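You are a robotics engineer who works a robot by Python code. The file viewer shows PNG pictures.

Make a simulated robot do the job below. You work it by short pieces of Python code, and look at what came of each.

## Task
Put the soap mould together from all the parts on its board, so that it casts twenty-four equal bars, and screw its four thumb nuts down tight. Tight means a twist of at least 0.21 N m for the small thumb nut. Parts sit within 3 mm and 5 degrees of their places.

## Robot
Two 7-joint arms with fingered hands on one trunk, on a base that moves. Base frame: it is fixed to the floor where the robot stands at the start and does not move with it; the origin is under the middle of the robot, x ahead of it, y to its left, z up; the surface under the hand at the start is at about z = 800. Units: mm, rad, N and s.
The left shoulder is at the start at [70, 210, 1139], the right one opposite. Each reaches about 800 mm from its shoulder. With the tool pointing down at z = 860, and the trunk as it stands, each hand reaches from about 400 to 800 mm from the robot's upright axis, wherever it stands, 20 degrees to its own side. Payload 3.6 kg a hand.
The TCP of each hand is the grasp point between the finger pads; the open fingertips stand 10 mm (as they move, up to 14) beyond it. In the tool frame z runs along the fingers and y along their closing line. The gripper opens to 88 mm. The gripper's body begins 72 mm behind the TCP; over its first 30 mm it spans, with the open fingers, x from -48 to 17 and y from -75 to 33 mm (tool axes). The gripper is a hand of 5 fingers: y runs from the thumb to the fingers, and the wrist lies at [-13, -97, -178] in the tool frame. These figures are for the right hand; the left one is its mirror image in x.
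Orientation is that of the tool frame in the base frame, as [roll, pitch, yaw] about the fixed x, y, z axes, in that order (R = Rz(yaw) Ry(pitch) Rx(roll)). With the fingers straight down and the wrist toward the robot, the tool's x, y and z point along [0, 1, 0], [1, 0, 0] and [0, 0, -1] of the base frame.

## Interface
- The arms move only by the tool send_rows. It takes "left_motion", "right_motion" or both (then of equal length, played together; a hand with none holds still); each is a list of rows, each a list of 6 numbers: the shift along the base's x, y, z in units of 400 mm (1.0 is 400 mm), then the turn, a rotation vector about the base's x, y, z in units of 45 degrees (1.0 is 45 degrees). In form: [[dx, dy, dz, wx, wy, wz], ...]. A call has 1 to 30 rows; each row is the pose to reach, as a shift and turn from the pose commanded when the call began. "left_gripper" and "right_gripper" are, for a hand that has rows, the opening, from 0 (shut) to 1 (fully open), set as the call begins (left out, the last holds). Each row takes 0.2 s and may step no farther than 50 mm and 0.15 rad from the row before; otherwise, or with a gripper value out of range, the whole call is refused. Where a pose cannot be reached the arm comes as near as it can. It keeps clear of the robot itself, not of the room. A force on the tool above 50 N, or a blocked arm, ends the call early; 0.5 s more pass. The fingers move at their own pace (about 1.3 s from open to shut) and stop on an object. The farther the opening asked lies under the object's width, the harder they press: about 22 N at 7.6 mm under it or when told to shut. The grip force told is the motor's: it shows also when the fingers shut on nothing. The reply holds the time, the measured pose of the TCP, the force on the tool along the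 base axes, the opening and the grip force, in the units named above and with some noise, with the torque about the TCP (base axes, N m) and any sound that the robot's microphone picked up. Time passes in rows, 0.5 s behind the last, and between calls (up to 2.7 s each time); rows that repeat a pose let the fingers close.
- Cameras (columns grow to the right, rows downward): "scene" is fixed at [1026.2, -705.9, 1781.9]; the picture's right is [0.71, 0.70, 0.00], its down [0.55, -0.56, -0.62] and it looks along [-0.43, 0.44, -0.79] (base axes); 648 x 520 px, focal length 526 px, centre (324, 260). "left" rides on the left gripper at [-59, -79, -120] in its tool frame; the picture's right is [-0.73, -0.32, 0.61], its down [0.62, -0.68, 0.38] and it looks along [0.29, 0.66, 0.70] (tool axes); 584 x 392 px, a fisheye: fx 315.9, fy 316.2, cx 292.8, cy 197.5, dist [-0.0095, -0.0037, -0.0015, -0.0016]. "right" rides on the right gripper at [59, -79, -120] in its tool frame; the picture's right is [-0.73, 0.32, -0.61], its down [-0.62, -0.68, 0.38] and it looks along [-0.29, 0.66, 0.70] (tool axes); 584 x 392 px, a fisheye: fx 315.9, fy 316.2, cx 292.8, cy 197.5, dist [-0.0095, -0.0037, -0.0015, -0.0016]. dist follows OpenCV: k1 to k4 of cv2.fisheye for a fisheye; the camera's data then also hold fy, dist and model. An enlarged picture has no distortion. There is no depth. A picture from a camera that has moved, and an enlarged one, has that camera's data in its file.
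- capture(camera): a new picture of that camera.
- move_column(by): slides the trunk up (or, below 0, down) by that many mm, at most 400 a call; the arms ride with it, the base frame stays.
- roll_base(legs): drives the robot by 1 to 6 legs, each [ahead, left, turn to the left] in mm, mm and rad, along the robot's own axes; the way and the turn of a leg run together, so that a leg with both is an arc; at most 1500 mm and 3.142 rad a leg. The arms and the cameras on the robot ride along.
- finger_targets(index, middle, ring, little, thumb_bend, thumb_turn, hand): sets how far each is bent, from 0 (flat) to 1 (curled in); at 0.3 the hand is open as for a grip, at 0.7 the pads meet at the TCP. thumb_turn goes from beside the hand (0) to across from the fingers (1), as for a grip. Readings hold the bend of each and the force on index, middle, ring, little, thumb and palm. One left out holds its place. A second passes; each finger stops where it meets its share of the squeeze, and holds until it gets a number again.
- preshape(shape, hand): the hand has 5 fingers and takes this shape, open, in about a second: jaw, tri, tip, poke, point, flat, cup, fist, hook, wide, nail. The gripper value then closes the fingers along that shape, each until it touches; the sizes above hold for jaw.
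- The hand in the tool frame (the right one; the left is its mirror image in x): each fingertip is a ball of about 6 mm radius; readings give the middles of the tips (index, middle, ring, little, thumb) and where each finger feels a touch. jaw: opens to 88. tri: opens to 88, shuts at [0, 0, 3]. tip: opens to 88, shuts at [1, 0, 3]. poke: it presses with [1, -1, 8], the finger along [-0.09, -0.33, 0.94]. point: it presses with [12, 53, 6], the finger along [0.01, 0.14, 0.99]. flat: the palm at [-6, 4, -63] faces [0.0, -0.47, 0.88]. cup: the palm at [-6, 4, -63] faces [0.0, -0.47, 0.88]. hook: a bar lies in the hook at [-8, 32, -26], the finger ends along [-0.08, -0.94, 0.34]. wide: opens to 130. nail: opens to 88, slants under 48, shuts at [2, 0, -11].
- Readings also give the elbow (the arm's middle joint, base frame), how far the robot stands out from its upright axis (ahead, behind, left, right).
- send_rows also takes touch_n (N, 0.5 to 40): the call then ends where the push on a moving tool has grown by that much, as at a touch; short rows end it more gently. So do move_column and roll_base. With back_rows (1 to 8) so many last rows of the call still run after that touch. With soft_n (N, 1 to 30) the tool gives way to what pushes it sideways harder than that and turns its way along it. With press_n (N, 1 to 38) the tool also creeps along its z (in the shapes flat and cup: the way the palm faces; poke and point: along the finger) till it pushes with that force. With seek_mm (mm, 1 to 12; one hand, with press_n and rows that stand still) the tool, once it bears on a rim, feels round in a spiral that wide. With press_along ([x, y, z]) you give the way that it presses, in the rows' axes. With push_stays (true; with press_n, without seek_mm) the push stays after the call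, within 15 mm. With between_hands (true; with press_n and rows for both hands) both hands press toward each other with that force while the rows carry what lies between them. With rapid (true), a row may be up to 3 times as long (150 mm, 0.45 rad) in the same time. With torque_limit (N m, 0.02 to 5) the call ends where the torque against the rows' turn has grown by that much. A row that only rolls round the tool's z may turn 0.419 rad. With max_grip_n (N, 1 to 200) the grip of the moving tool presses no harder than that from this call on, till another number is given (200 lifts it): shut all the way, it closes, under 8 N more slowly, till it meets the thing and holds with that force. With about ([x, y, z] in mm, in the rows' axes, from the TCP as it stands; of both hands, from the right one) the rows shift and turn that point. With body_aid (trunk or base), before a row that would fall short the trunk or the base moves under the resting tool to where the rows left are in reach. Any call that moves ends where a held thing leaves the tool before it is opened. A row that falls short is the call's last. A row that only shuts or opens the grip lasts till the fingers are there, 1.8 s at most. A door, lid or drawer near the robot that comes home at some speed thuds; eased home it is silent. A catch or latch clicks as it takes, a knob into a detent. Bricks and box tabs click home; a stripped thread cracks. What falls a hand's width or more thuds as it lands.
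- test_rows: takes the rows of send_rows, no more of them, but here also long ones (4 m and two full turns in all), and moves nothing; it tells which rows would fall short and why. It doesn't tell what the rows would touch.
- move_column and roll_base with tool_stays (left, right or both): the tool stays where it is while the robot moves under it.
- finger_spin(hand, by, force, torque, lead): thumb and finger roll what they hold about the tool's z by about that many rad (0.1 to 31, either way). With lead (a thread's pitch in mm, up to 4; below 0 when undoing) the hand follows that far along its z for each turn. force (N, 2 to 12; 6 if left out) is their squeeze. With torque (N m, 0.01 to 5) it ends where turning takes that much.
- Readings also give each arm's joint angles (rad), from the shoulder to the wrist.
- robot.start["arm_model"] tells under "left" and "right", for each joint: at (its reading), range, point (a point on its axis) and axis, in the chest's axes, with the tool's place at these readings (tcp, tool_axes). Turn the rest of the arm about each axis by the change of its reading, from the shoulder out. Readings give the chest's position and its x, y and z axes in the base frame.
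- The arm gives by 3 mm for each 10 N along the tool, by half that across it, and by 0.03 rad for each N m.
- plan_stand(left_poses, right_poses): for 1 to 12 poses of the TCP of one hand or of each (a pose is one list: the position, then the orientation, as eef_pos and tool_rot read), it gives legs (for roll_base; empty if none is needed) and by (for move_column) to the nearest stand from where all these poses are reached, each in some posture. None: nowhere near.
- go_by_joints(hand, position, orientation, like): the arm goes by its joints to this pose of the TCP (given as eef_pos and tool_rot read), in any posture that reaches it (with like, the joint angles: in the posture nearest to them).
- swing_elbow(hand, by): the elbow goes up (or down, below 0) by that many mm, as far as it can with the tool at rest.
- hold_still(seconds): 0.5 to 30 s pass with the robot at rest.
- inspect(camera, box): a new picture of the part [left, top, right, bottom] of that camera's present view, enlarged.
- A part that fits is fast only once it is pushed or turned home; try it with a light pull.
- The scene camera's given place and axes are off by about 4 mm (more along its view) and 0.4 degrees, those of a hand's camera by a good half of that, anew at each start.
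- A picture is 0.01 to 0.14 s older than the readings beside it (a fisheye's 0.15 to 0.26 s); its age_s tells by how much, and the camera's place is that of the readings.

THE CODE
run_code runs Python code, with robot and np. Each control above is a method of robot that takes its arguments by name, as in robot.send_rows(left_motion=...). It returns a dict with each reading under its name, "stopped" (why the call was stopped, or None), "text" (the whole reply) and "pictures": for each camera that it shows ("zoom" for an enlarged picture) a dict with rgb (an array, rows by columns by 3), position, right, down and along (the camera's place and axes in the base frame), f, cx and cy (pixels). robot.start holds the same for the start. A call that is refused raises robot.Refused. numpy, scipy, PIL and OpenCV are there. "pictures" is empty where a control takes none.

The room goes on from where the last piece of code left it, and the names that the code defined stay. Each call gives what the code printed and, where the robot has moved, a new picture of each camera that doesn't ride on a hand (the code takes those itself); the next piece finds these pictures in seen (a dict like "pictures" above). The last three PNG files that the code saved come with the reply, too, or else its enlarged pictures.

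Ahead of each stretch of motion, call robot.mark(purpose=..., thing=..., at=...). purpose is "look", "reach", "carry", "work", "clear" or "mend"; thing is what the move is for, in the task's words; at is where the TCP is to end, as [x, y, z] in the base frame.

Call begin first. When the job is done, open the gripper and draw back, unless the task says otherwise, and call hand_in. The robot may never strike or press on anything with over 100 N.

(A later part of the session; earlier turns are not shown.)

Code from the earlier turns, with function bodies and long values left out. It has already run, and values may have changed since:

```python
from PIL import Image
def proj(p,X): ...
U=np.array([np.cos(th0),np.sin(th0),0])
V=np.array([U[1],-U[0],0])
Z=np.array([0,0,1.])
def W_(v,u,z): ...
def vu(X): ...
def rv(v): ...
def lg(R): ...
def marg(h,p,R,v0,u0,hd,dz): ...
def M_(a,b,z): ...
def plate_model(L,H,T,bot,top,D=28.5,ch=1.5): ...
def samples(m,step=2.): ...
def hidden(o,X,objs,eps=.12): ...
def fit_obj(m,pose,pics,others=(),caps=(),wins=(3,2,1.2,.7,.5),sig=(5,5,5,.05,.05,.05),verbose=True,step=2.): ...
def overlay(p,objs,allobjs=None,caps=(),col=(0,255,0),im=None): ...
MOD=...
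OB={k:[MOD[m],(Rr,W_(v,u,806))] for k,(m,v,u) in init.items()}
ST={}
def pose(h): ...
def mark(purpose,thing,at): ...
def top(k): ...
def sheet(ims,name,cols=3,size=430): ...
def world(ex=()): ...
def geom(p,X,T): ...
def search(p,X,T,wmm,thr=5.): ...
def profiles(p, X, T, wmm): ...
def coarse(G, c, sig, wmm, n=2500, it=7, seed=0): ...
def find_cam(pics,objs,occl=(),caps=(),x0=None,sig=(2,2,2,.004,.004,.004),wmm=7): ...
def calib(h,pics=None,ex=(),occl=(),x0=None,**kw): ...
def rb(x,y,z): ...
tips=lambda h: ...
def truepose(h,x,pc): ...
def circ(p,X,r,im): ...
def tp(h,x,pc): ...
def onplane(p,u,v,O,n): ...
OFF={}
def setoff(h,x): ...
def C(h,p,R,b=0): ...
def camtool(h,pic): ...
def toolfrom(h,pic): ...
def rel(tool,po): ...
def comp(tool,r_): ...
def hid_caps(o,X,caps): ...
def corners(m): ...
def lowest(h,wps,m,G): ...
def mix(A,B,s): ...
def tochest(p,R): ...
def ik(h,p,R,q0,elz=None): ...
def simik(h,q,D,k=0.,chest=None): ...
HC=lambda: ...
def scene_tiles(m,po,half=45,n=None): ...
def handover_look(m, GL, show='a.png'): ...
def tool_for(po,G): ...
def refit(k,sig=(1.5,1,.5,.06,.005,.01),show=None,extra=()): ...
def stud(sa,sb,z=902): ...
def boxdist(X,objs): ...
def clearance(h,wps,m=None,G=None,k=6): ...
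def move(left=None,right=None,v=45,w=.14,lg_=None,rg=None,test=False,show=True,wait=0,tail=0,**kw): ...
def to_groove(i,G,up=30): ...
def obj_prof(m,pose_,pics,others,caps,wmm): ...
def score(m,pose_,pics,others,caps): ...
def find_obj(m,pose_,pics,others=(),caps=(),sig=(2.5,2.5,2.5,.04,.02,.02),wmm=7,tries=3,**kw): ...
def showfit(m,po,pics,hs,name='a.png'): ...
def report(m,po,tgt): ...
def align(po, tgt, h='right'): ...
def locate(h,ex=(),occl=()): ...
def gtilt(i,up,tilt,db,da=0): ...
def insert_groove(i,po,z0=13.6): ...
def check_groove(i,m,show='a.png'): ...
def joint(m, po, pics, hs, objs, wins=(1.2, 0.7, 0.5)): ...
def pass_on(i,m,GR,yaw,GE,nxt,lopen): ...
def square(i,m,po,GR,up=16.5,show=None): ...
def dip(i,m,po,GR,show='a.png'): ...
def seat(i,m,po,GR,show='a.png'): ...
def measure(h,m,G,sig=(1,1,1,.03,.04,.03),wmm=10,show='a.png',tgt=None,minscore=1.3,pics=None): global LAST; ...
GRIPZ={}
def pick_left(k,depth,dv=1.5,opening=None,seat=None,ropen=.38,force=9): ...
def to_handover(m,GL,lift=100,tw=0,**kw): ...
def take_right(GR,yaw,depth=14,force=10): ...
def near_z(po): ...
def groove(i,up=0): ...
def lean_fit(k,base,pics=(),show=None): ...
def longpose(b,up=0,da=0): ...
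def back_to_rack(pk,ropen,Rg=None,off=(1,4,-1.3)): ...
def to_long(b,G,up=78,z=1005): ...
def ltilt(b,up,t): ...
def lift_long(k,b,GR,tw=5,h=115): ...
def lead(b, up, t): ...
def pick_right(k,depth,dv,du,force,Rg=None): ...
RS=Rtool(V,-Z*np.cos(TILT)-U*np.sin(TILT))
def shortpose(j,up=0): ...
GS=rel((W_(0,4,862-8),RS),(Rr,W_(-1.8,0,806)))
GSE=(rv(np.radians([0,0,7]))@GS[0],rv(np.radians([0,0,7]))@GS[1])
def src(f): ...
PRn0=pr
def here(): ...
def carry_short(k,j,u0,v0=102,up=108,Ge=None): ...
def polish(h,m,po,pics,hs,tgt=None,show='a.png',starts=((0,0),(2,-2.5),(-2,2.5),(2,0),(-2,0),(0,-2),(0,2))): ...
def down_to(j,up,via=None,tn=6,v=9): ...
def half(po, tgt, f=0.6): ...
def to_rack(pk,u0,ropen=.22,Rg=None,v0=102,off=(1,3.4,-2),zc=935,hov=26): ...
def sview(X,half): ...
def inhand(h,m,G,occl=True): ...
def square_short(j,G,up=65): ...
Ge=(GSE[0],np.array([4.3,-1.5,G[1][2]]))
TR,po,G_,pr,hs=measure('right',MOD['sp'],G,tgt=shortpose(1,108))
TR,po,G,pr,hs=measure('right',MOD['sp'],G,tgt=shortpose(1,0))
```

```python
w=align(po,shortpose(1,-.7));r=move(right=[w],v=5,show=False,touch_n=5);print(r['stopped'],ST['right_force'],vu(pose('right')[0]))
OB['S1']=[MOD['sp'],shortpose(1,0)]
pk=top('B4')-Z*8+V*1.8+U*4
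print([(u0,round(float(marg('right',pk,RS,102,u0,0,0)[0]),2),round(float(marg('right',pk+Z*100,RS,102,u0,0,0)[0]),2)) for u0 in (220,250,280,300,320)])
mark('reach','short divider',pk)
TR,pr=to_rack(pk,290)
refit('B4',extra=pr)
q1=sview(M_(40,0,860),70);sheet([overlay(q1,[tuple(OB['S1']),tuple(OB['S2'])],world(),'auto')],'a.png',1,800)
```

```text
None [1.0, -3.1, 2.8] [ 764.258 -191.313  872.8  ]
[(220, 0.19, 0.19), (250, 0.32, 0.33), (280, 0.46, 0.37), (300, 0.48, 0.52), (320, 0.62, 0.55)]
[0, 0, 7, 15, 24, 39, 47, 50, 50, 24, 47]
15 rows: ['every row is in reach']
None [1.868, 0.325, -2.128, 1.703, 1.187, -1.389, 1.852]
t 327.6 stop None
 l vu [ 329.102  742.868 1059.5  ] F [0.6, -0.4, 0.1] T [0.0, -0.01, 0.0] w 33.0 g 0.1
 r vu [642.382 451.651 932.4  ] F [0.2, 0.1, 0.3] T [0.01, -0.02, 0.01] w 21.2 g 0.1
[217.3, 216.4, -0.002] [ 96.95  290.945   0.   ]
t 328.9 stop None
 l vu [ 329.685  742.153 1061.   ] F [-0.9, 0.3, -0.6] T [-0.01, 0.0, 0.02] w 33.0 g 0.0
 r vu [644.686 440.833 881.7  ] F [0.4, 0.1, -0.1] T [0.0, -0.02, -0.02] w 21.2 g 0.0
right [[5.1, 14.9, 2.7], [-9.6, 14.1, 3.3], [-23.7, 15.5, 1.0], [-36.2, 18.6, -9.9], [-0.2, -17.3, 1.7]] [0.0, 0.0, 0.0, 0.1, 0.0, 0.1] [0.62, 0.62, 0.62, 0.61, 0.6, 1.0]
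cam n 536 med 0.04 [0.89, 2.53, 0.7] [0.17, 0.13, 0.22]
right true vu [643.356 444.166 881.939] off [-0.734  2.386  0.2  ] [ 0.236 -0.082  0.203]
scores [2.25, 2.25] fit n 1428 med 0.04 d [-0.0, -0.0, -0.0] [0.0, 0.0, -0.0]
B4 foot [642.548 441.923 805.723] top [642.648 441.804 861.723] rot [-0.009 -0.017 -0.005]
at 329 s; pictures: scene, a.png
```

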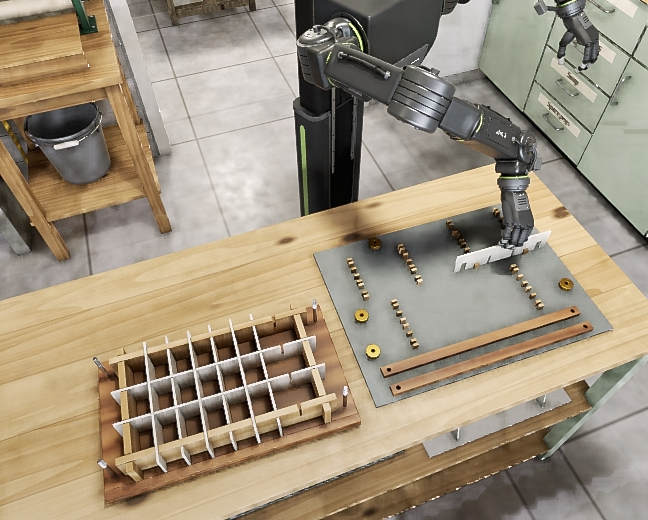

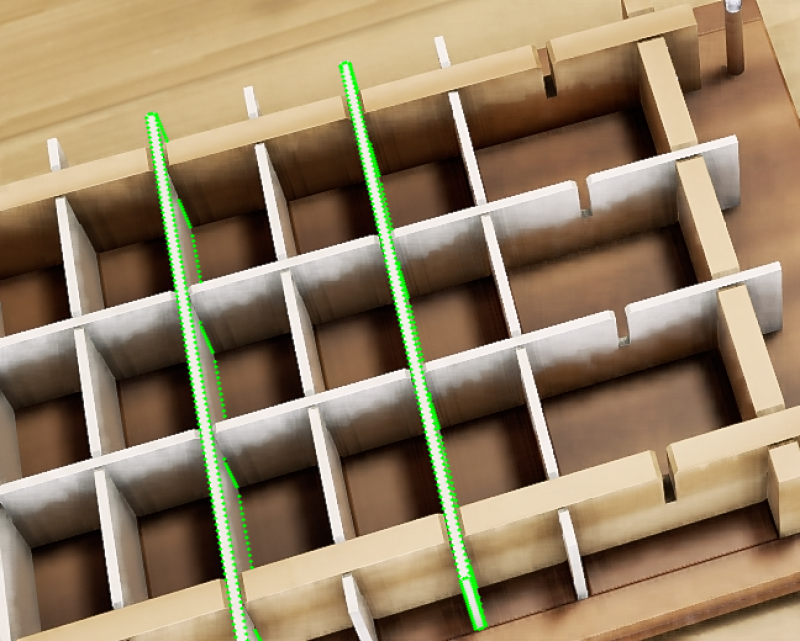

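```python
PRb4=pr
OFF['right']=(np.r_[OFF['right'][0][:2],-1.0],OFF['right'][1])
G=pick_right('B4',8,1.8,4,8,Rg=RS)
assert ST['right_finger forces'][4]>5 and abs(G[1][2]-47)<3.5
Ge=(rv([0,0,np.radians(1)])@GSE[0],np.array([4.3,-2,47.]))
carry_short('B4',0,25,Ge=Ge)
G,s=inhand('right',MOD['sp'],Ge)
TR,po,G_,pr,hs=measure('right',MOD['sp'],G,tgt=shortpose(0,108))
```

```text
[1.1, 0.1, 0.1] [0.0, 0.0, 0.0, 0.0, 0.0, 0.0]
t 332.2 stop None
 l vu [ 329.55   742.198 1061.   ] F [1.0, -0.2, 0.0] T [-0.02, 0.01, -0.02] w 33.0 g 0.1
 r vu [645.311 441.595 854.9  ] F [-1.0, 0.3, -0.6] T [-0.02, 0.03, 0.1] w 3.8 g 7.9
right [[4.4, 4.1, 1.7], [-8.9, 4.7, 3.0], [-23.1, 4.7, 0.5], [-35.8, 2.8, -10.2], [-0.5, -8.3, 2.0]] [2.3, 1.4, 2.2, 0.1, 6.3, 0.1] [0.71, 0.71, 0.7, 0.71, 0.67, 1.0]
Traceback (most recent call last):
  File "code122", line 4, in <module>
    G=pick_right('B4',8,1.8,4,8,Rg=RS)
  File "code88", line 8, in pick_right
    TR,pr=locate('right',ex=[k],occl=[tuple(OB[k])]);refit(k,extra=pr);G=rel(TR,OB[k][1]);print(G[1],np.degrees(lg(G[0]@UP)));return G
          ~~~~~~^^^^^^^^^^^^^^^^^^^^^^^^^^^^^^^^^^^^
  File "code48", line 3, in locate
    pics=hand_pics(h,GRID[h]);x=find_cam(pics,world(ex),occl,caps='auto',x0=XC[h]*.7);XC[h]=x;pics=[adj(q,x) for q in pics];T_=toolfrom(h,pics[0])
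                                ~~~~~~~~^^^^^^^^^^^^^^^^^^^^^^^^^^^^^^^^^^^^^^^^^^^^^
ValueError: need at least one array to concatenate
at 332 s; pictures: scene, 1897_zoom.png, 1898_zoom.png, 1899_zoom.png
```

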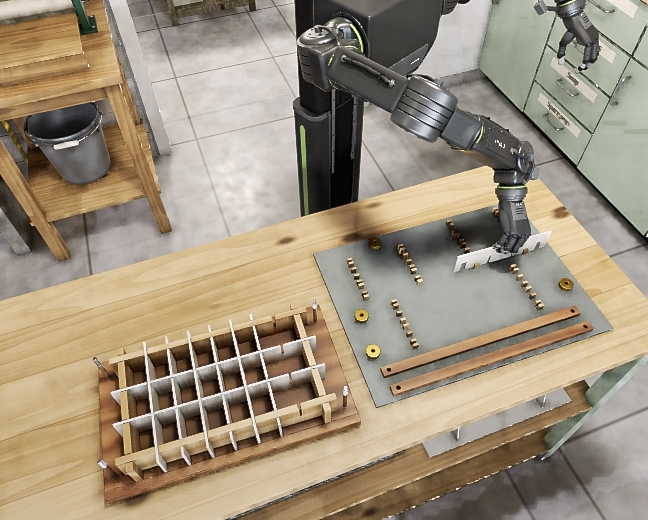

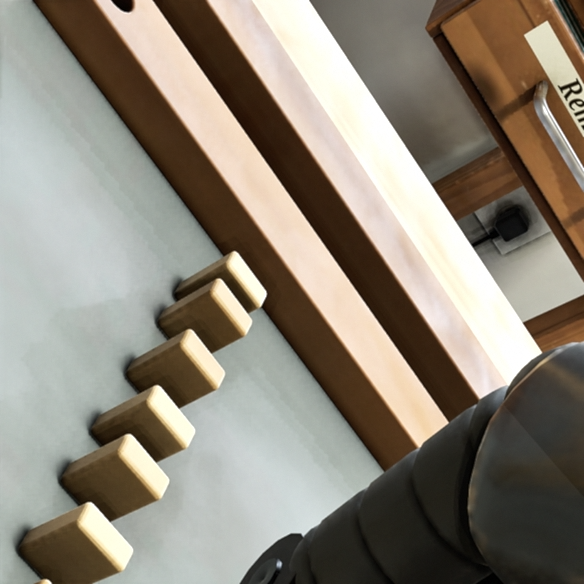

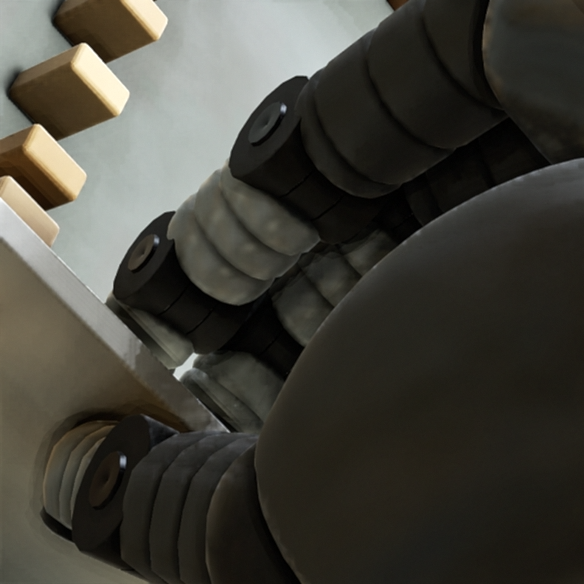

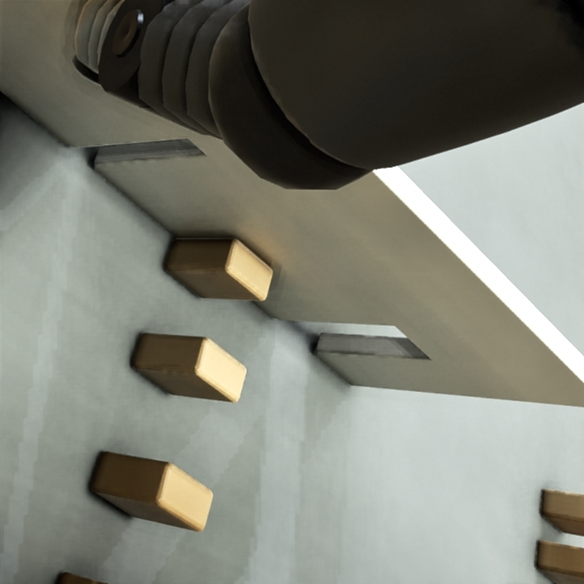

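```python
G,s=inhand('right',MOD['sp'],GS)
assert s>1.8 and abs(G[1][2]-47)<3.5
Ge=(rv([0,0,np.radians(1)])@GSE[0],np.array([4.3,-2,G[1][2]]))
carry_short('B4',0,25,Ge=Ge)
G,s=inhand('right',MOD['sp'],Ge)
TR,po,G_,pr,hs=measure('right',MOD['sp'],G,tgt=shortpose(0,108))
```

```text
scores [1.91, 1.91] fit n 635 med 0.04 d [0.0, 0.0, -0.0] [0.0, -0.0, 0.0]
scores [1.91, 1.91] fit n 635 med 0.04 d [0.0, 0.0, -0.0] [0.0, -0.0, 0.0]
scores [1.91, 1.91] fit n 635 med 0.04 d [0.0, 0.0, -0.0] [0.0, -0.0, 0.0]
in hand 1.91 [ 4.49  -1.507 46.332] [ 0.213 10.126  0.165]
[319, 319, 319, 319, 319, 319, 319, 319, 319, 319, 319, 319, 319, 319, 319, 319, 319, 320, 320, 321, 322, 323, 324, 325, 320, 309, 281, 250, 227, 200, 183]
16 rows: ['every row is in reach']
t 336.6 stop None
 l vu [ 331.52   741.397 1061.1  ] F [0.2, 0.1, 0.6] T [0.02, 0.02, -0.03] w 33.0 g 0.1
 r vu [760.895 162.695 979.5  ] F [-0.1, -0.7, -0.4] T [0.01, -0.01, -0.01] w 2.0 g 7.7
right [[4.7, 4.9, 3.1], [-8.4, 4.3, 3.1], [-23.0, 2.9, 0.6], [-35.7, 2.2, -9.4], [-0.5, -8.3, 2.0]] [4.0, 1.6, 0.5, 0.0, 6.0, 0.0] [0.7, 0.71, 0.71, 0.72, 0.68, 1.0]
[1.836, 1.267, -1.934, 1.391, 2.21, -1.093, -1.337]
t 339.2 stop None
 l vu [ 338.314  475.408 1061.5  ] F [0.4, -0.2, 0.0] T [-0.02, 0.0, 0.01] w 33.0 g 0.0
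 r vu [ 768.268 -102.219  979.7  ] F [0.9, -0.4, 0.3] T [-0.01, -0.01, -0.01] w 2.0 g 8.4
[105.0, -29.6, 0.001] [107.108  20.715   0.   ]
scores [2.92, 2.92] fit n 665 med 0.02 d [-0.01, 0.02, -0.02] [-0.01, -0.01, -0.01]
scores [2.92, 2.92] fit n 665 med 0.02 d [-0.01, 0.02, -0.02] [-0.02, -0.01, -0.01]
scores [2.92, 2.92] fit n 665 med 0.02 d [-0.01, 0.02, -0.02] [-0.01, -0.01, -0.01]
in hand 2.92 [ 4.971 -3.267 46.456] [ 2.84  10.271  7.162]
cam n 3382 med 0.12 [-2.82, -1.64, -3.37] [-0.15, -0.54, 0.07]
scores [2.54, 2.55] fit n 927 med 0.08 d [0.31, 0.07, -0.29] [-0.1, -0.09, -0.11]
joint [-0.017  0.028  0.015] [-0.722 -0.01   0.791] score 1.81 2.86 | tool vu [ 766.227 -104.935  977.058] off [-3.044 -1.509 -2.642] | in hand [ 4.83  -3.046 46.96 ] [ 3.058 10.151  7.243]
lower corners off (a,b,z): [0.37, 0.6, 1.22] [-1.91, 0.64, -1.78] rot [-0.74, -3.83, 0.51]
at 339 s; pictures: scene, a.png
```

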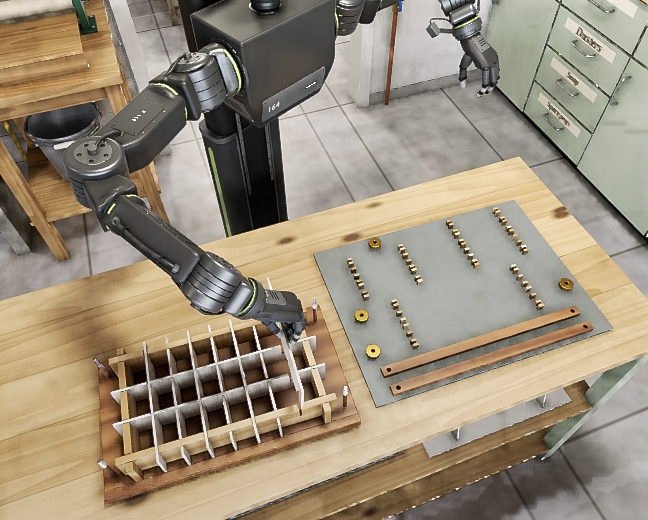

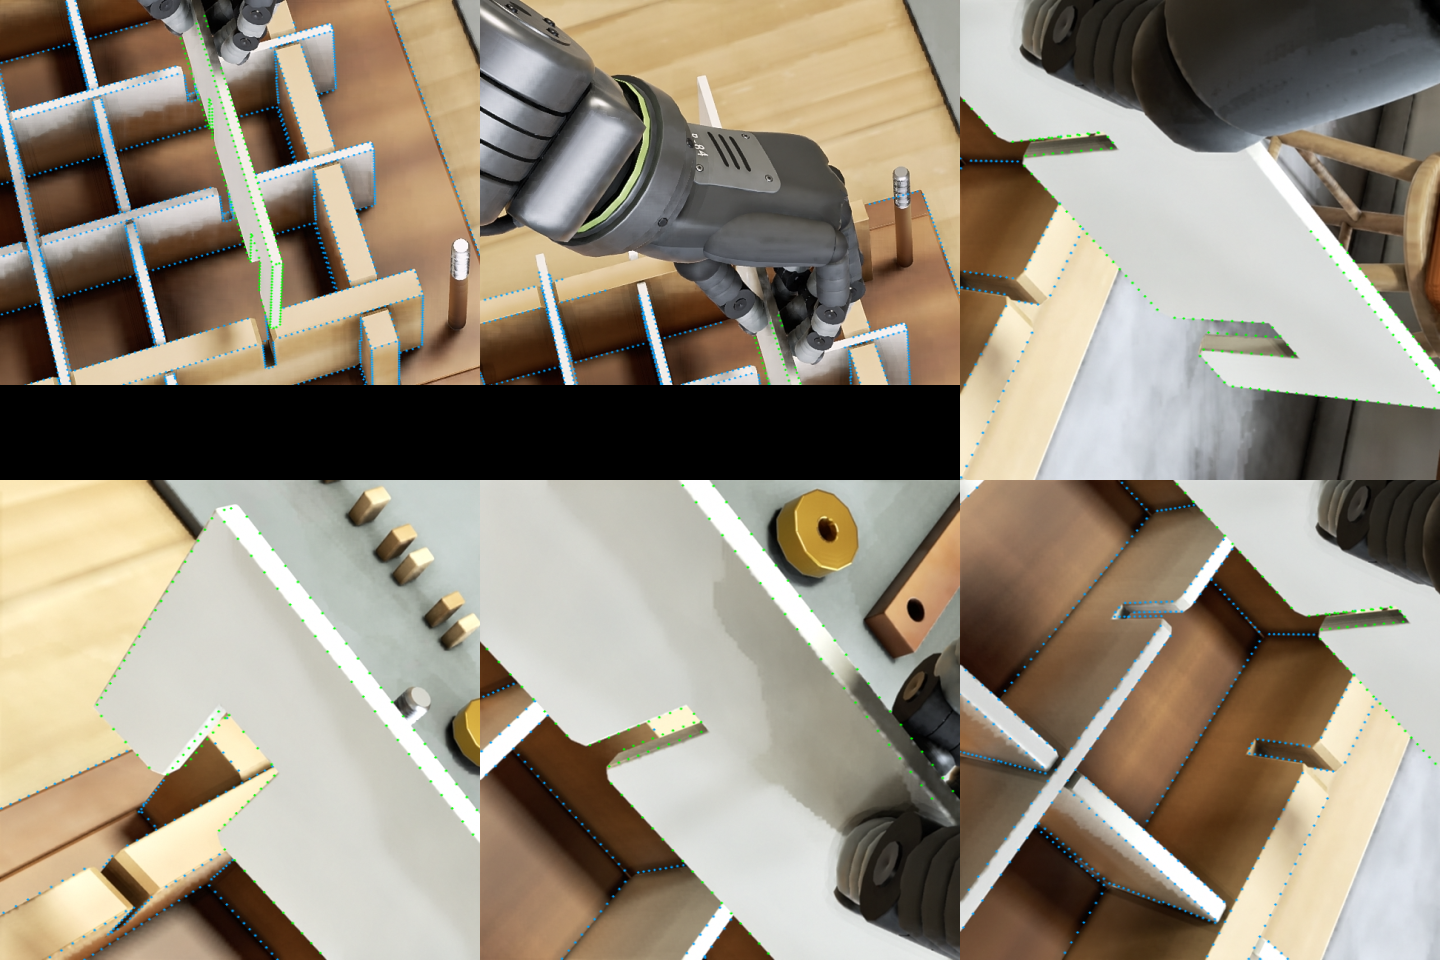

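```python
TR,po,G,pr,hs=square_short(0,G)
```

```text
None [-0.2, -0.6, -0.8]
cam n 2323 med 0.09 [-1.47, 0.19, -2.3] [-0.25, -0.51, 0.11]
scores [2.91, 2.91] fit n 1001 med 0.05 d [0.0, -0.0, 0.0] [-0.0, -0.0, -0.0]
joint [0.022 0.078 0.017] [-0.011  0.025 -0.02 ] score 2.33 3.17 | tool vu [ 765.679 -108.163  934.337] off [ 0.517  0.153 -1.663] | in hand [ 4.544 -3.009 46.601] [2.559 9.756 7.75 ]
lower corners off (a,b,z): [-2.37, -0.21, 1.15] [0.29, -0.18, -0.72] rot [-0.45, 0.35, -0.63]
at 341 s; pictures: scene, a.png
```

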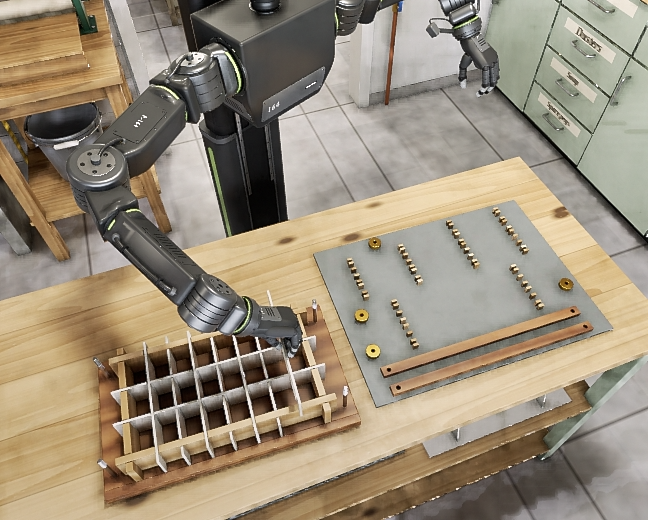

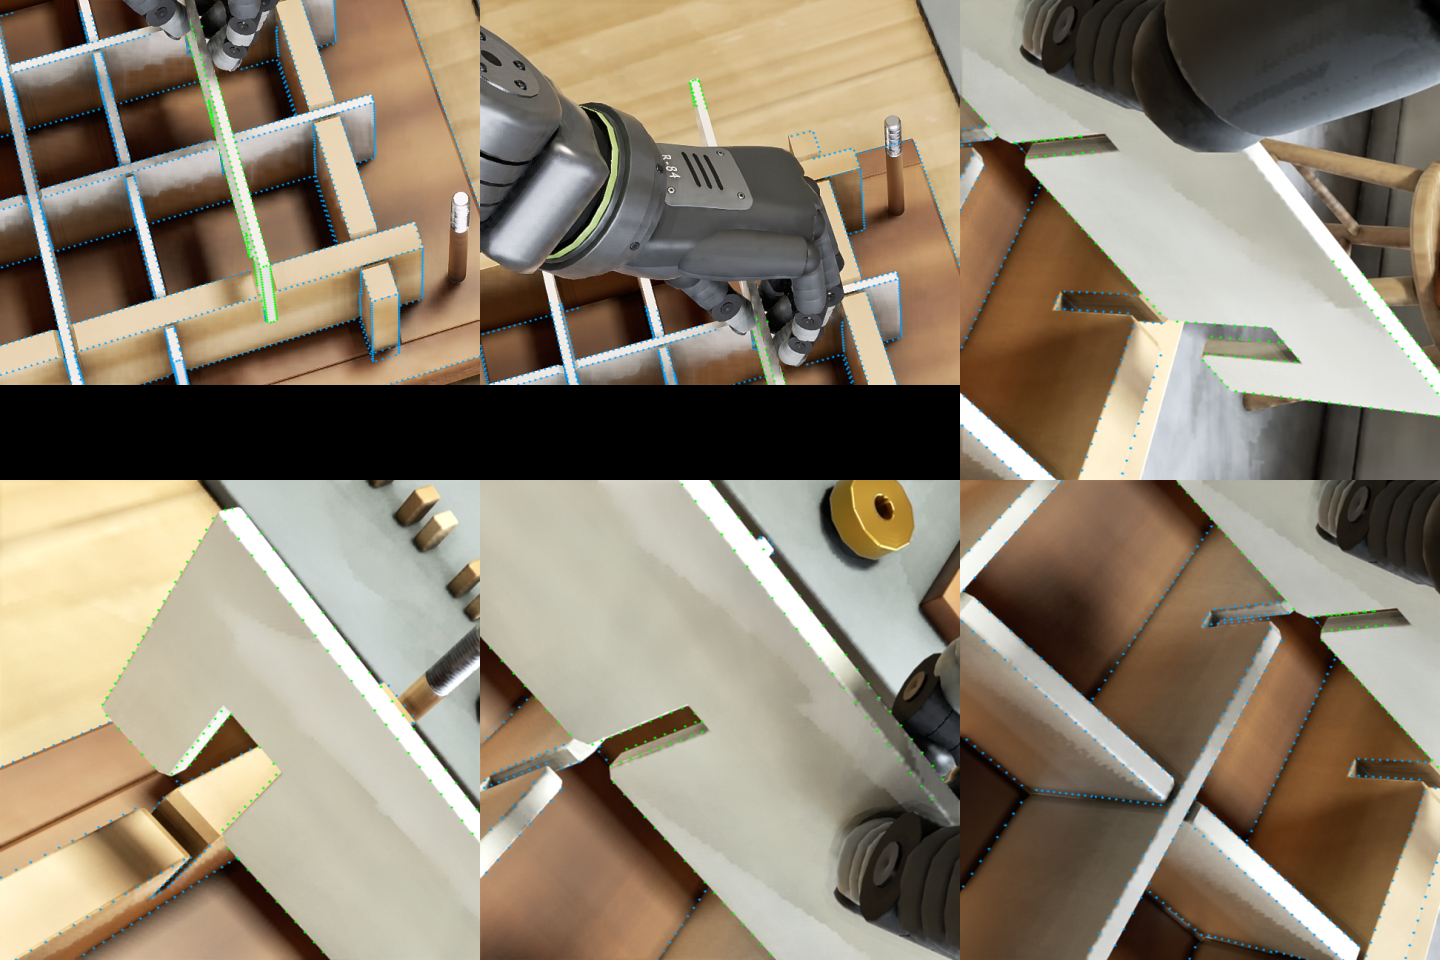

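```python
po=half(po,shortpose(0,65),.8)
r=down_to(0,-2,59,tn=5)
TR,po,G,pr,hs=measure('right',MOD['sp'],G,tgt=shortpose(0,0))
```

```text
None [0.8, -0.6, 4.7] [0.0, -0.04, 0.01]
right [[4.7, 4.9, 3.1], [-8.4, 4.3, 3.1], [-23.5, 2.3, -0.2], [-35.7, 2.2, -9.4], [-0.5, -8.3, 2.0]] [4.6, 1.5, 1.0, 0.1, 6.9, 0.0] [0.71, 0.71, 0.71, 0.72, 0.68, 1.0]
cam n 1597 med 0.09 [-1.5, 0.69, -2.26] [0.06, -0.37, 0.15]
scores [2.9, 2.9] fit n 644 med 0.03 d [0.0, -0.0, 0.0] [0.0, -0.0, -0.0]
joint [-0.003  0.031  0.03 ] [-0.006  0.002  0.   ] score 2.97 2.86 | tool vu [ 766.449 -107.124  868.851] off [-0.529  0.135 -3.049] | in hand [ 4.221 -3.093 46.074] [2.326 9.796 7.592]
lower corners off (a,b,z): [-0.09, 0.46, 0.25] [-0.29, 0.46, 0.31] rot [0.01, 0.36, 0.05]
at 344 s; pictures: scene, a.png
```

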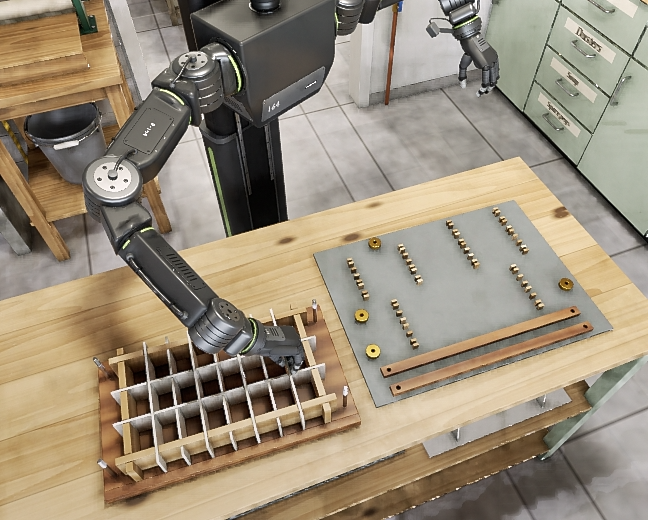

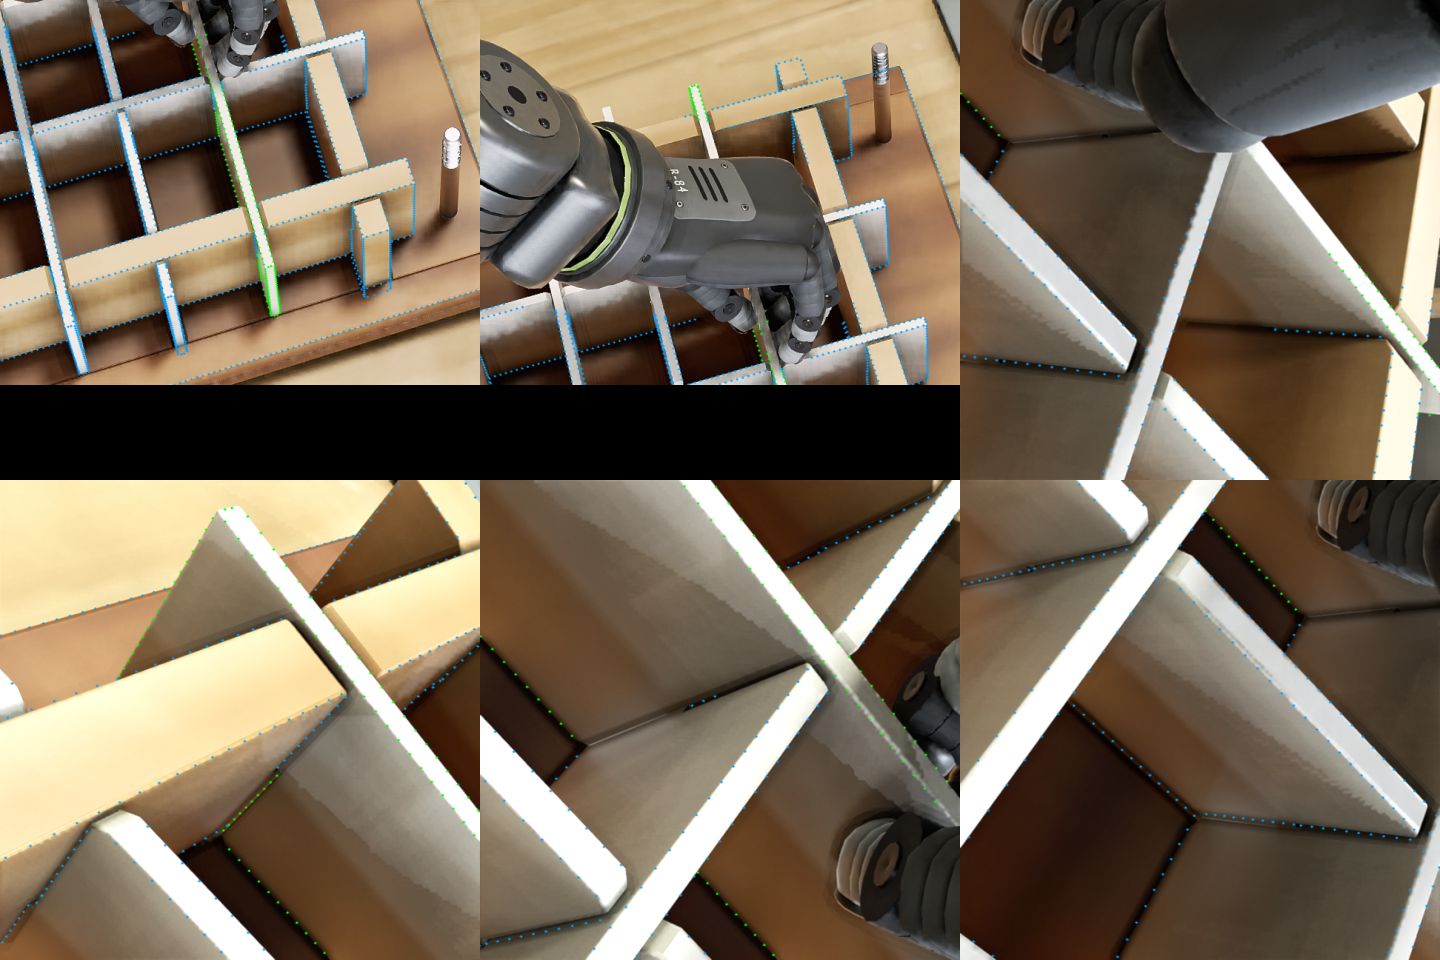

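```python
OB['S0']=[MOD['sp'],shortpose(0,0)]
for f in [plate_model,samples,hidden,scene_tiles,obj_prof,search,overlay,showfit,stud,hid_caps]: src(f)
E=MOD['sp']['E'];print(type(E),np.shape(E),E[:3]);print(GRIPZ)
print(OB['mould'][0].keys(),np.shape(OB['mould'][0]['E']),OB['mould'][0]['B'])
qs=[sview(W_(846,100,812),22),sview(W_(846,500,812),22),sview(W_(691,79,812),14),sview(W_(760,550,812),14),sview(stud(1,1,890),14),sview(stud(-1,1,890),14)]
sheet([Image.fromarray(q['rgb']) for q in qs],'a.png',3,520)
```

```text
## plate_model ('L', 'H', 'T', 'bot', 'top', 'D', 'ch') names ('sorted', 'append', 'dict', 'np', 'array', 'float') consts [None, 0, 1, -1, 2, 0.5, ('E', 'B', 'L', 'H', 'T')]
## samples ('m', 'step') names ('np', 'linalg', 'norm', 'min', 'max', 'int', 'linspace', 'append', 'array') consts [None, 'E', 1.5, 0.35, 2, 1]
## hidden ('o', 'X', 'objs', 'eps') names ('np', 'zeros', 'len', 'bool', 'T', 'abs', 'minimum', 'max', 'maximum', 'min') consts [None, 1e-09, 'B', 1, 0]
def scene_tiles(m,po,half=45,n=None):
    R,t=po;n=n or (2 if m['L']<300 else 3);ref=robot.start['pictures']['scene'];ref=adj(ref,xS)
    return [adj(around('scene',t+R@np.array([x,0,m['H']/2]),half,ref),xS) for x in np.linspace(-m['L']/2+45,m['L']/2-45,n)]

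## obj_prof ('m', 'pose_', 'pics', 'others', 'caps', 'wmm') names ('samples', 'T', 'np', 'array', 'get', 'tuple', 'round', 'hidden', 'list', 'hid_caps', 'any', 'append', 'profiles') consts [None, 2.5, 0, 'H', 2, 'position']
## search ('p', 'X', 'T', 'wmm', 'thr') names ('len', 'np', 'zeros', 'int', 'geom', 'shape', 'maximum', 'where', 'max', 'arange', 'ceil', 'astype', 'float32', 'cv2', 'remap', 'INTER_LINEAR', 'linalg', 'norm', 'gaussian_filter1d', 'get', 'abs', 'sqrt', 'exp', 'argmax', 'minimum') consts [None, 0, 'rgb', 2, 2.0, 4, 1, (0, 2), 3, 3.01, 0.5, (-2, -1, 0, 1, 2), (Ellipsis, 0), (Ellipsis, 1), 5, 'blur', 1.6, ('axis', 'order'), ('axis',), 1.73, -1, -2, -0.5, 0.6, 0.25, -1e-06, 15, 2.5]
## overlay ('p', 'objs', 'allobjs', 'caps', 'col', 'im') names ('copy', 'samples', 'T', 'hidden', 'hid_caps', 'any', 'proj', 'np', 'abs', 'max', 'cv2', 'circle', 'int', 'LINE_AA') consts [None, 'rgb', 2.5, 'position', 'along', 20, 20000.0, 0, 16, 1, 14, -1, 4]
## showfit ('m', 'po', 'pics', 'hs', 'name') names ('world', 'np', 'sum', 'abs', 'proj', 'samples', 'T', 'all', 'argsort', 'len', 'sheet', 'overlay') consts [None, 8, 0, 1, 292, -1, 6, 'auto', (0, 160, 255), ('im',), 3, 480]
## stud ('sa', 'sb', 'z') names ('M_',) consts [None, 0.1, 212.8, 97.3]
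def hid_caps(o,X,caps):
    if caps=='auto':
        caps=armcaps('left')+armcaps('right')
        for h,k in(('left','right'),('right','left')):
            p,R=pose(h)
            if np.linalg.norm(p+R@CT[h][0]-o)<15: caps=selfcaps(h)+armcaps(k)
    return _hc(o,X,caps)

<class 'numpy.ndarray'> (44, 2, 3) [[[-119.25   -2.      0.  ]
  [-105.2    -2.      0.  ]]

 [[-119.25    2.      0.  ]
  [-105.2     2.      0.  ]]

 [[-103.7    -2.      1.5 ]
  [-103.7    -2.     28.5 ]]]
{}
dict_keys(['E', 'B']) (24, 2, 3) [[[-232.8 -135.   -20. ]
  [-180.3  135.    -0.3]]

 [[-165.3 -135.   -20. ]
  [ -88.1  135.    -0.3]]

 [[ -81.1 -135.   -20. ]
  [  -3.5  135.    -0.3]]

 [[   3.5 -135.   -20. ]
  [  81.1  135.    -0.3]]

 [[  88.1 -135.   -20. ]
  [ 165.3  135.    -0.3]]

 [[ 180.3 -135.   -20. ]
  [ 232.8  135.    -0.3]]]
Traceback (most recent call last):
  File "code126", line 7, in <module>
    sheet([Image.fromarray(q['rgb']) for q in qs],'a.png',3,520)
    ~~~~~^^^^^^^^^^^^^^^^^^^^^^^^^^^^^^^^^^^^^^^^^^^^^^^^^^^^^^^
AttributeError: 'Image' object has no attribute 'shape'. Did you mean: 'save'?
at 344 s; pictures: 1978_zoom.png, 1979_zoom.png, 1980_zoom.png
```

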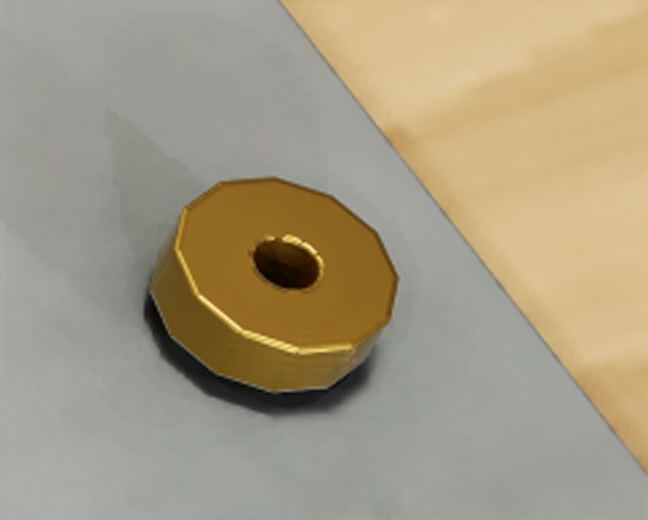

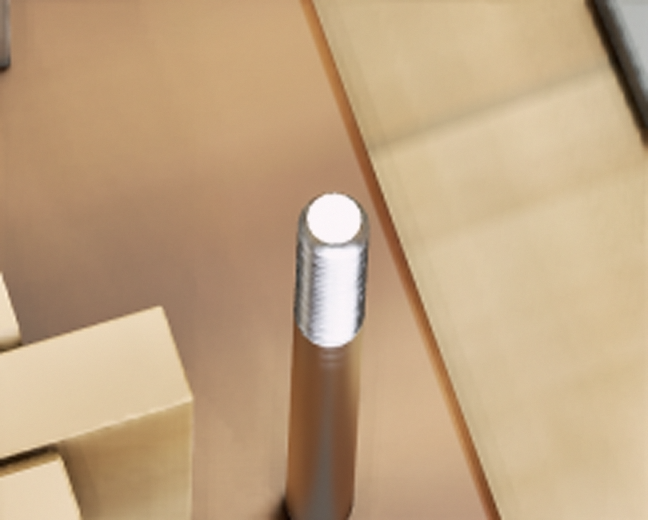

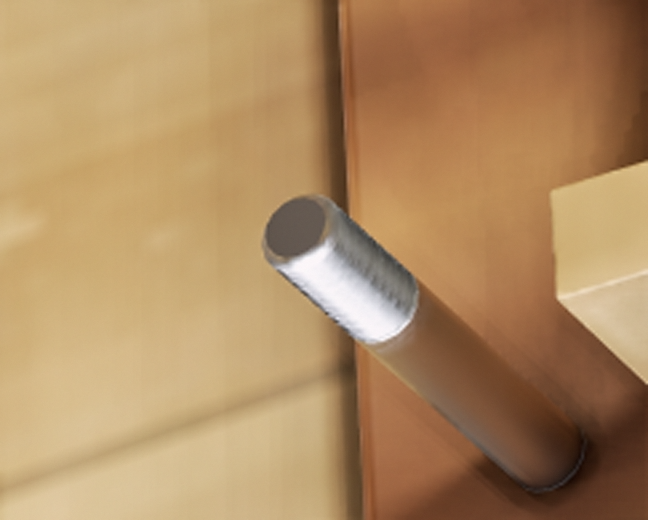

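```python
def bar_model(L,Wd,H,hx,hr,n=14):
    E=[]
    for z in (0,H):
        for y in (-Wd/2,Wd/2): E.append([[-L/2,y,z],[L/2,y,z]])
        for x in (-L/2,L/2): E.append([[x,-Wd/2,z],[x,Wd/2,z]])
    for x in (-L/2,L/2):
        for y in (-Wd/2,Wd/2): E.append([[x,y,0],[x,y,H]])
    for x in (-hx,hx):
        for i in range(n):
            a0,a1=2*np.pi*i/n,2*np.pi*(i+1)/n;E.append([[x+hr*np.cos(a0),hr*np.sin(a0),H],[x+hr*np.cos(a1),hr*np.sin(a1),H]])
    return dict(E=np.array(E,float),B=np.array([[[-L/2,-Wd/2,0],[L/2,Wd/2,H]]],float),L=L,H=H,T=Wd)
mb=bar_model(454,20,12,212.8,4.6)
RB=np.c_[U,-V,Z]
print(np.linalg.det(RB))
b1=(RB,W_(826.5,298,805.7));b2=(RB,W_(867.2,301,805.7))
qs=[sview(W_(846,100,812),22),sview(W_(846,500,812),22)]
sheet([overlay(q,[(mb,b1),(mb,b2)]) for q in qs],'a.png',2,750)
```

```text
0.9999999999999999
at 344 s; pictures: a.png
```

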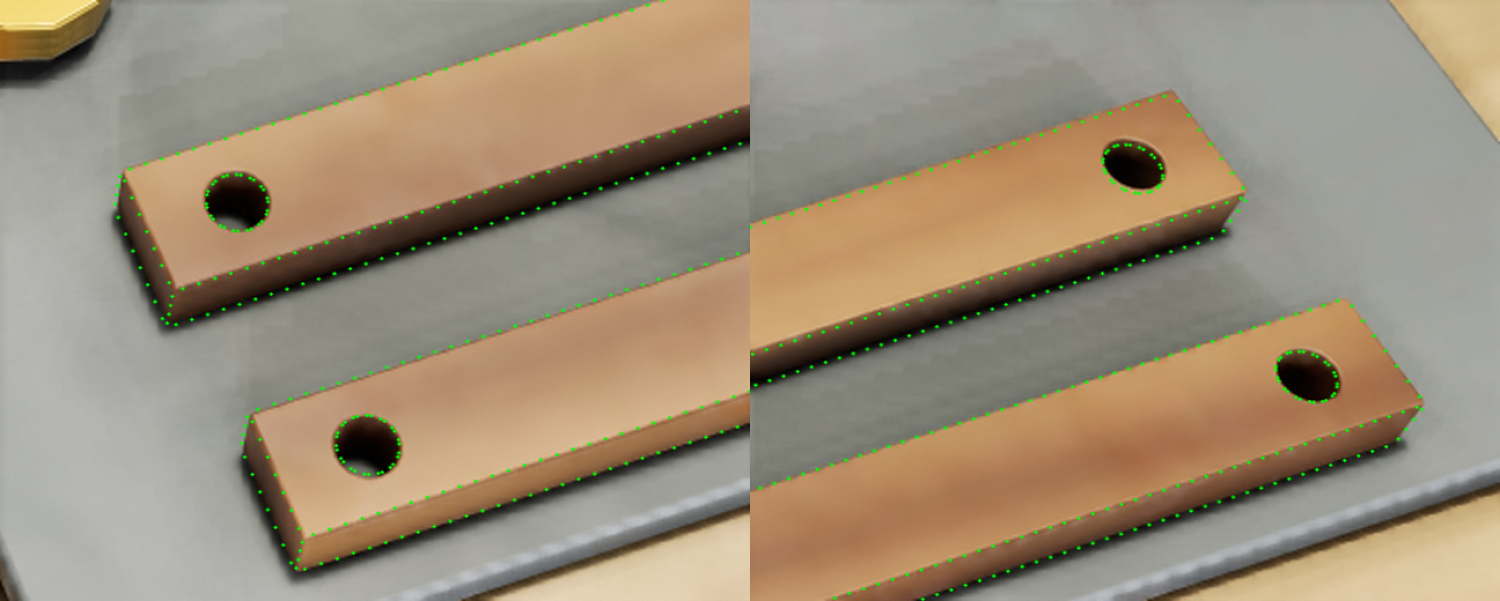

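```python
qs=[sview(W_(846,u_,812),24) for u_ in (105,230,370,495)]
mb=bar_model(453.6,20,12,212.8,4.9)
B1=fit_obj(mb,b1,qs,(),(),wins=(1.5,1,.7,.5),sig=(3,3,.3,.001,.001,.02));B2=fit_obj(mb,b2,qs,(),(),wins=(1.5,1,.7,.5),sig=(3,3,.3,.001,.001,.02))
for B in (B1,B2): print(vu(B[1]),np.degrees(lg(B[0]@RB.T)))
for nm,vals,fn in [('L',np.arange(452,455.6,.4),lambda x:bar_model(x,20,12,212.8,4.9)),('W',np.arange(19,21.1,.25),lambda x:bar_model(453.6,x,12,212.8,4.9)),('hx',np.arange(212,213.7,.2),lambda x:bar_model(453.6,20,12,x,4.9)),('hr',np.arange(4.2,5.5,.1),lambda x:bar_model(453.6,20,12,212.8,x))]:
    print(nm,[(round(float(x),1),round(float(score(fn(x),B1,qs,(),())+score(fn(x),B2,qs,(),())),2)) for x in vals])
sel=[q for q in PRb4+PRn0 if (np.abs(proj(q,np.array([B1[1]+B1[0][:,0]*x for x in np.linspace(-220,220,20)]))-292)<292).all(1).sum()>1]
sheet([overlay(q,[(mb,B1),(mb,B2)]) for q in sel[:6]],'a.png',3,500)
```

```text
fit n 767 med 0.06 d [5.51, -15.3, 27.76] [-4.93, -3.37, 1.41]
fit n 746 med 0.03 d [-2.49, 8.49, -16.13] [1.95, -0.91, -0.74]
[838.846 286.505 833.489] [-4.933 -3.366  1.412]
[861.157 307.697 789.574] [ 1.948 -0.908 -0.742]
L [(452.0, 4.39), (452.4, 4.41), (452.8, 4.42), (453.2, 4.44), (453.6, 4.44), (454.0, 4.44), (454.4, 4.42), (454.8, 4.4), (455.2, 4.37), (455.6, 4.34)]
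W [(19.0, 2.82), (19.2, 3.45), (19.5, 3.98), (19.8, 4.33), (20.0, 4.44), (20.2, 4.32), (20.5, 4.0), (20.8, 3.55), (21.0, 3.05)]
hx [(212.0, 4.2), (212.2, 4.29), (212.4, 4.37), (212.6, 4.42), (212.8, 4.44), (213.0, 4.42), (213.2, 4.35), (213.4, 4.26), (213.6, 4.17)]
hr [(4.2, 4.18), (4.3, 4.24), (4.4, 4.3), (4.5, 4.36), (4.6, 4.41), (4.7, 4.44), (4.8, 4.45), (4.9, 4.44), (5.0, 4.41), (5.1, 4.37), (5.2, 4.31), (5.3, 4.23), (5.4, 4.15)]
at 344 s; pictures: a.png
```

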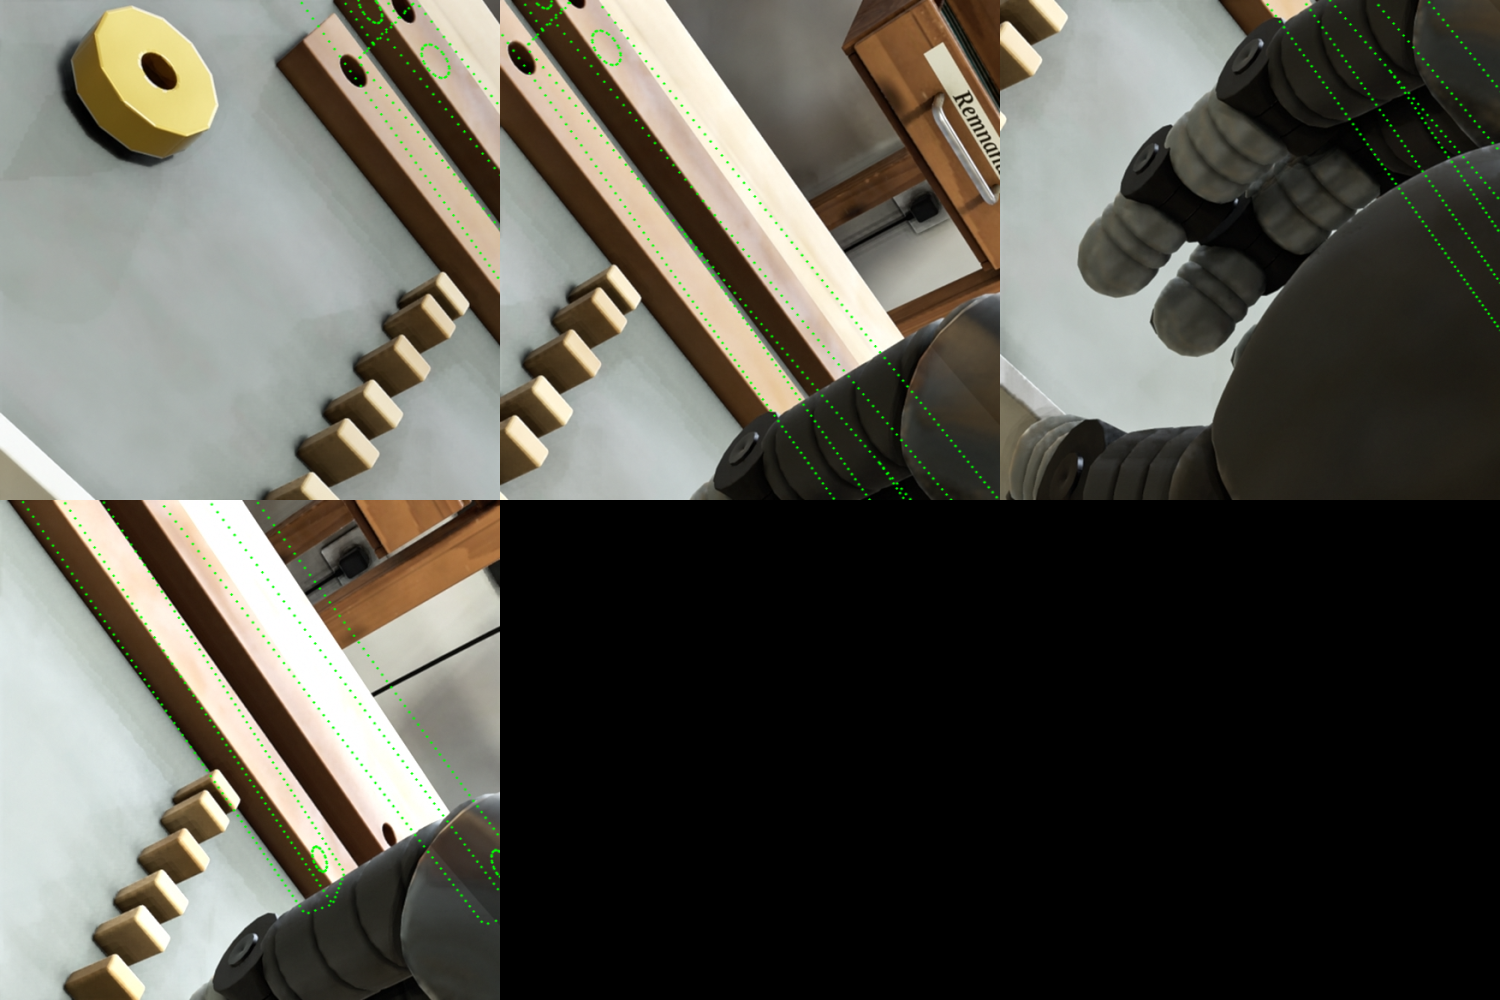

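```python
from scipy.optimize import minimize
def fit_flat(m,po,pics,others=(),caps=(),free=(0,1,5),step=(.6,.6,.5,.002,.002,.002),it=2):
    step=np.array(step);free=list(free)
    def mk(y):
        x=np.zeros(6);x[free]=y*step[free];return rv(x[3:])@po[0],po[1]+x[:3]
    y=np.zeros(len(free))
    for _ in range(it):
        r=minimize(lambda y:-score(m,mk(y),pics,others,caps),y,method='Nelder-Mead',options=dict(initial_simplex=np.vstack([y,y+np.eye(len(y))]),xatol=.03,fatol=1e-3,maxfev=150));y=r.x
    return mk(y),-r.fun
import time;t0=time.time()
mb=bar_model(453.6,20,12,212.8,4.8)
B1,s1=fit_flat(mb,b1,qs);B2,s2=fit_flat(mb,b2,qs);print(time.time()-t0,s1,s2)
for B in (B1,B2): print(vu(B[1]),np.degrees(lg(B[0]@RB.T)))
sheet([overlay(q,[(mb,B1),(mb,B2)]) for q in sel[:2]+sel[3:4]+[qs[0],qs[3]]],'a.png',3,500)
```

```text
2.2324917316436768 1.7842952013015747 1.8569083213806152
[826.13  298.372 805.7  ] [0.    0.    0.058]
[867.121 301.128 805.7  ] [0.   0.   0.04]
at 344 s; pictures: a.png
```

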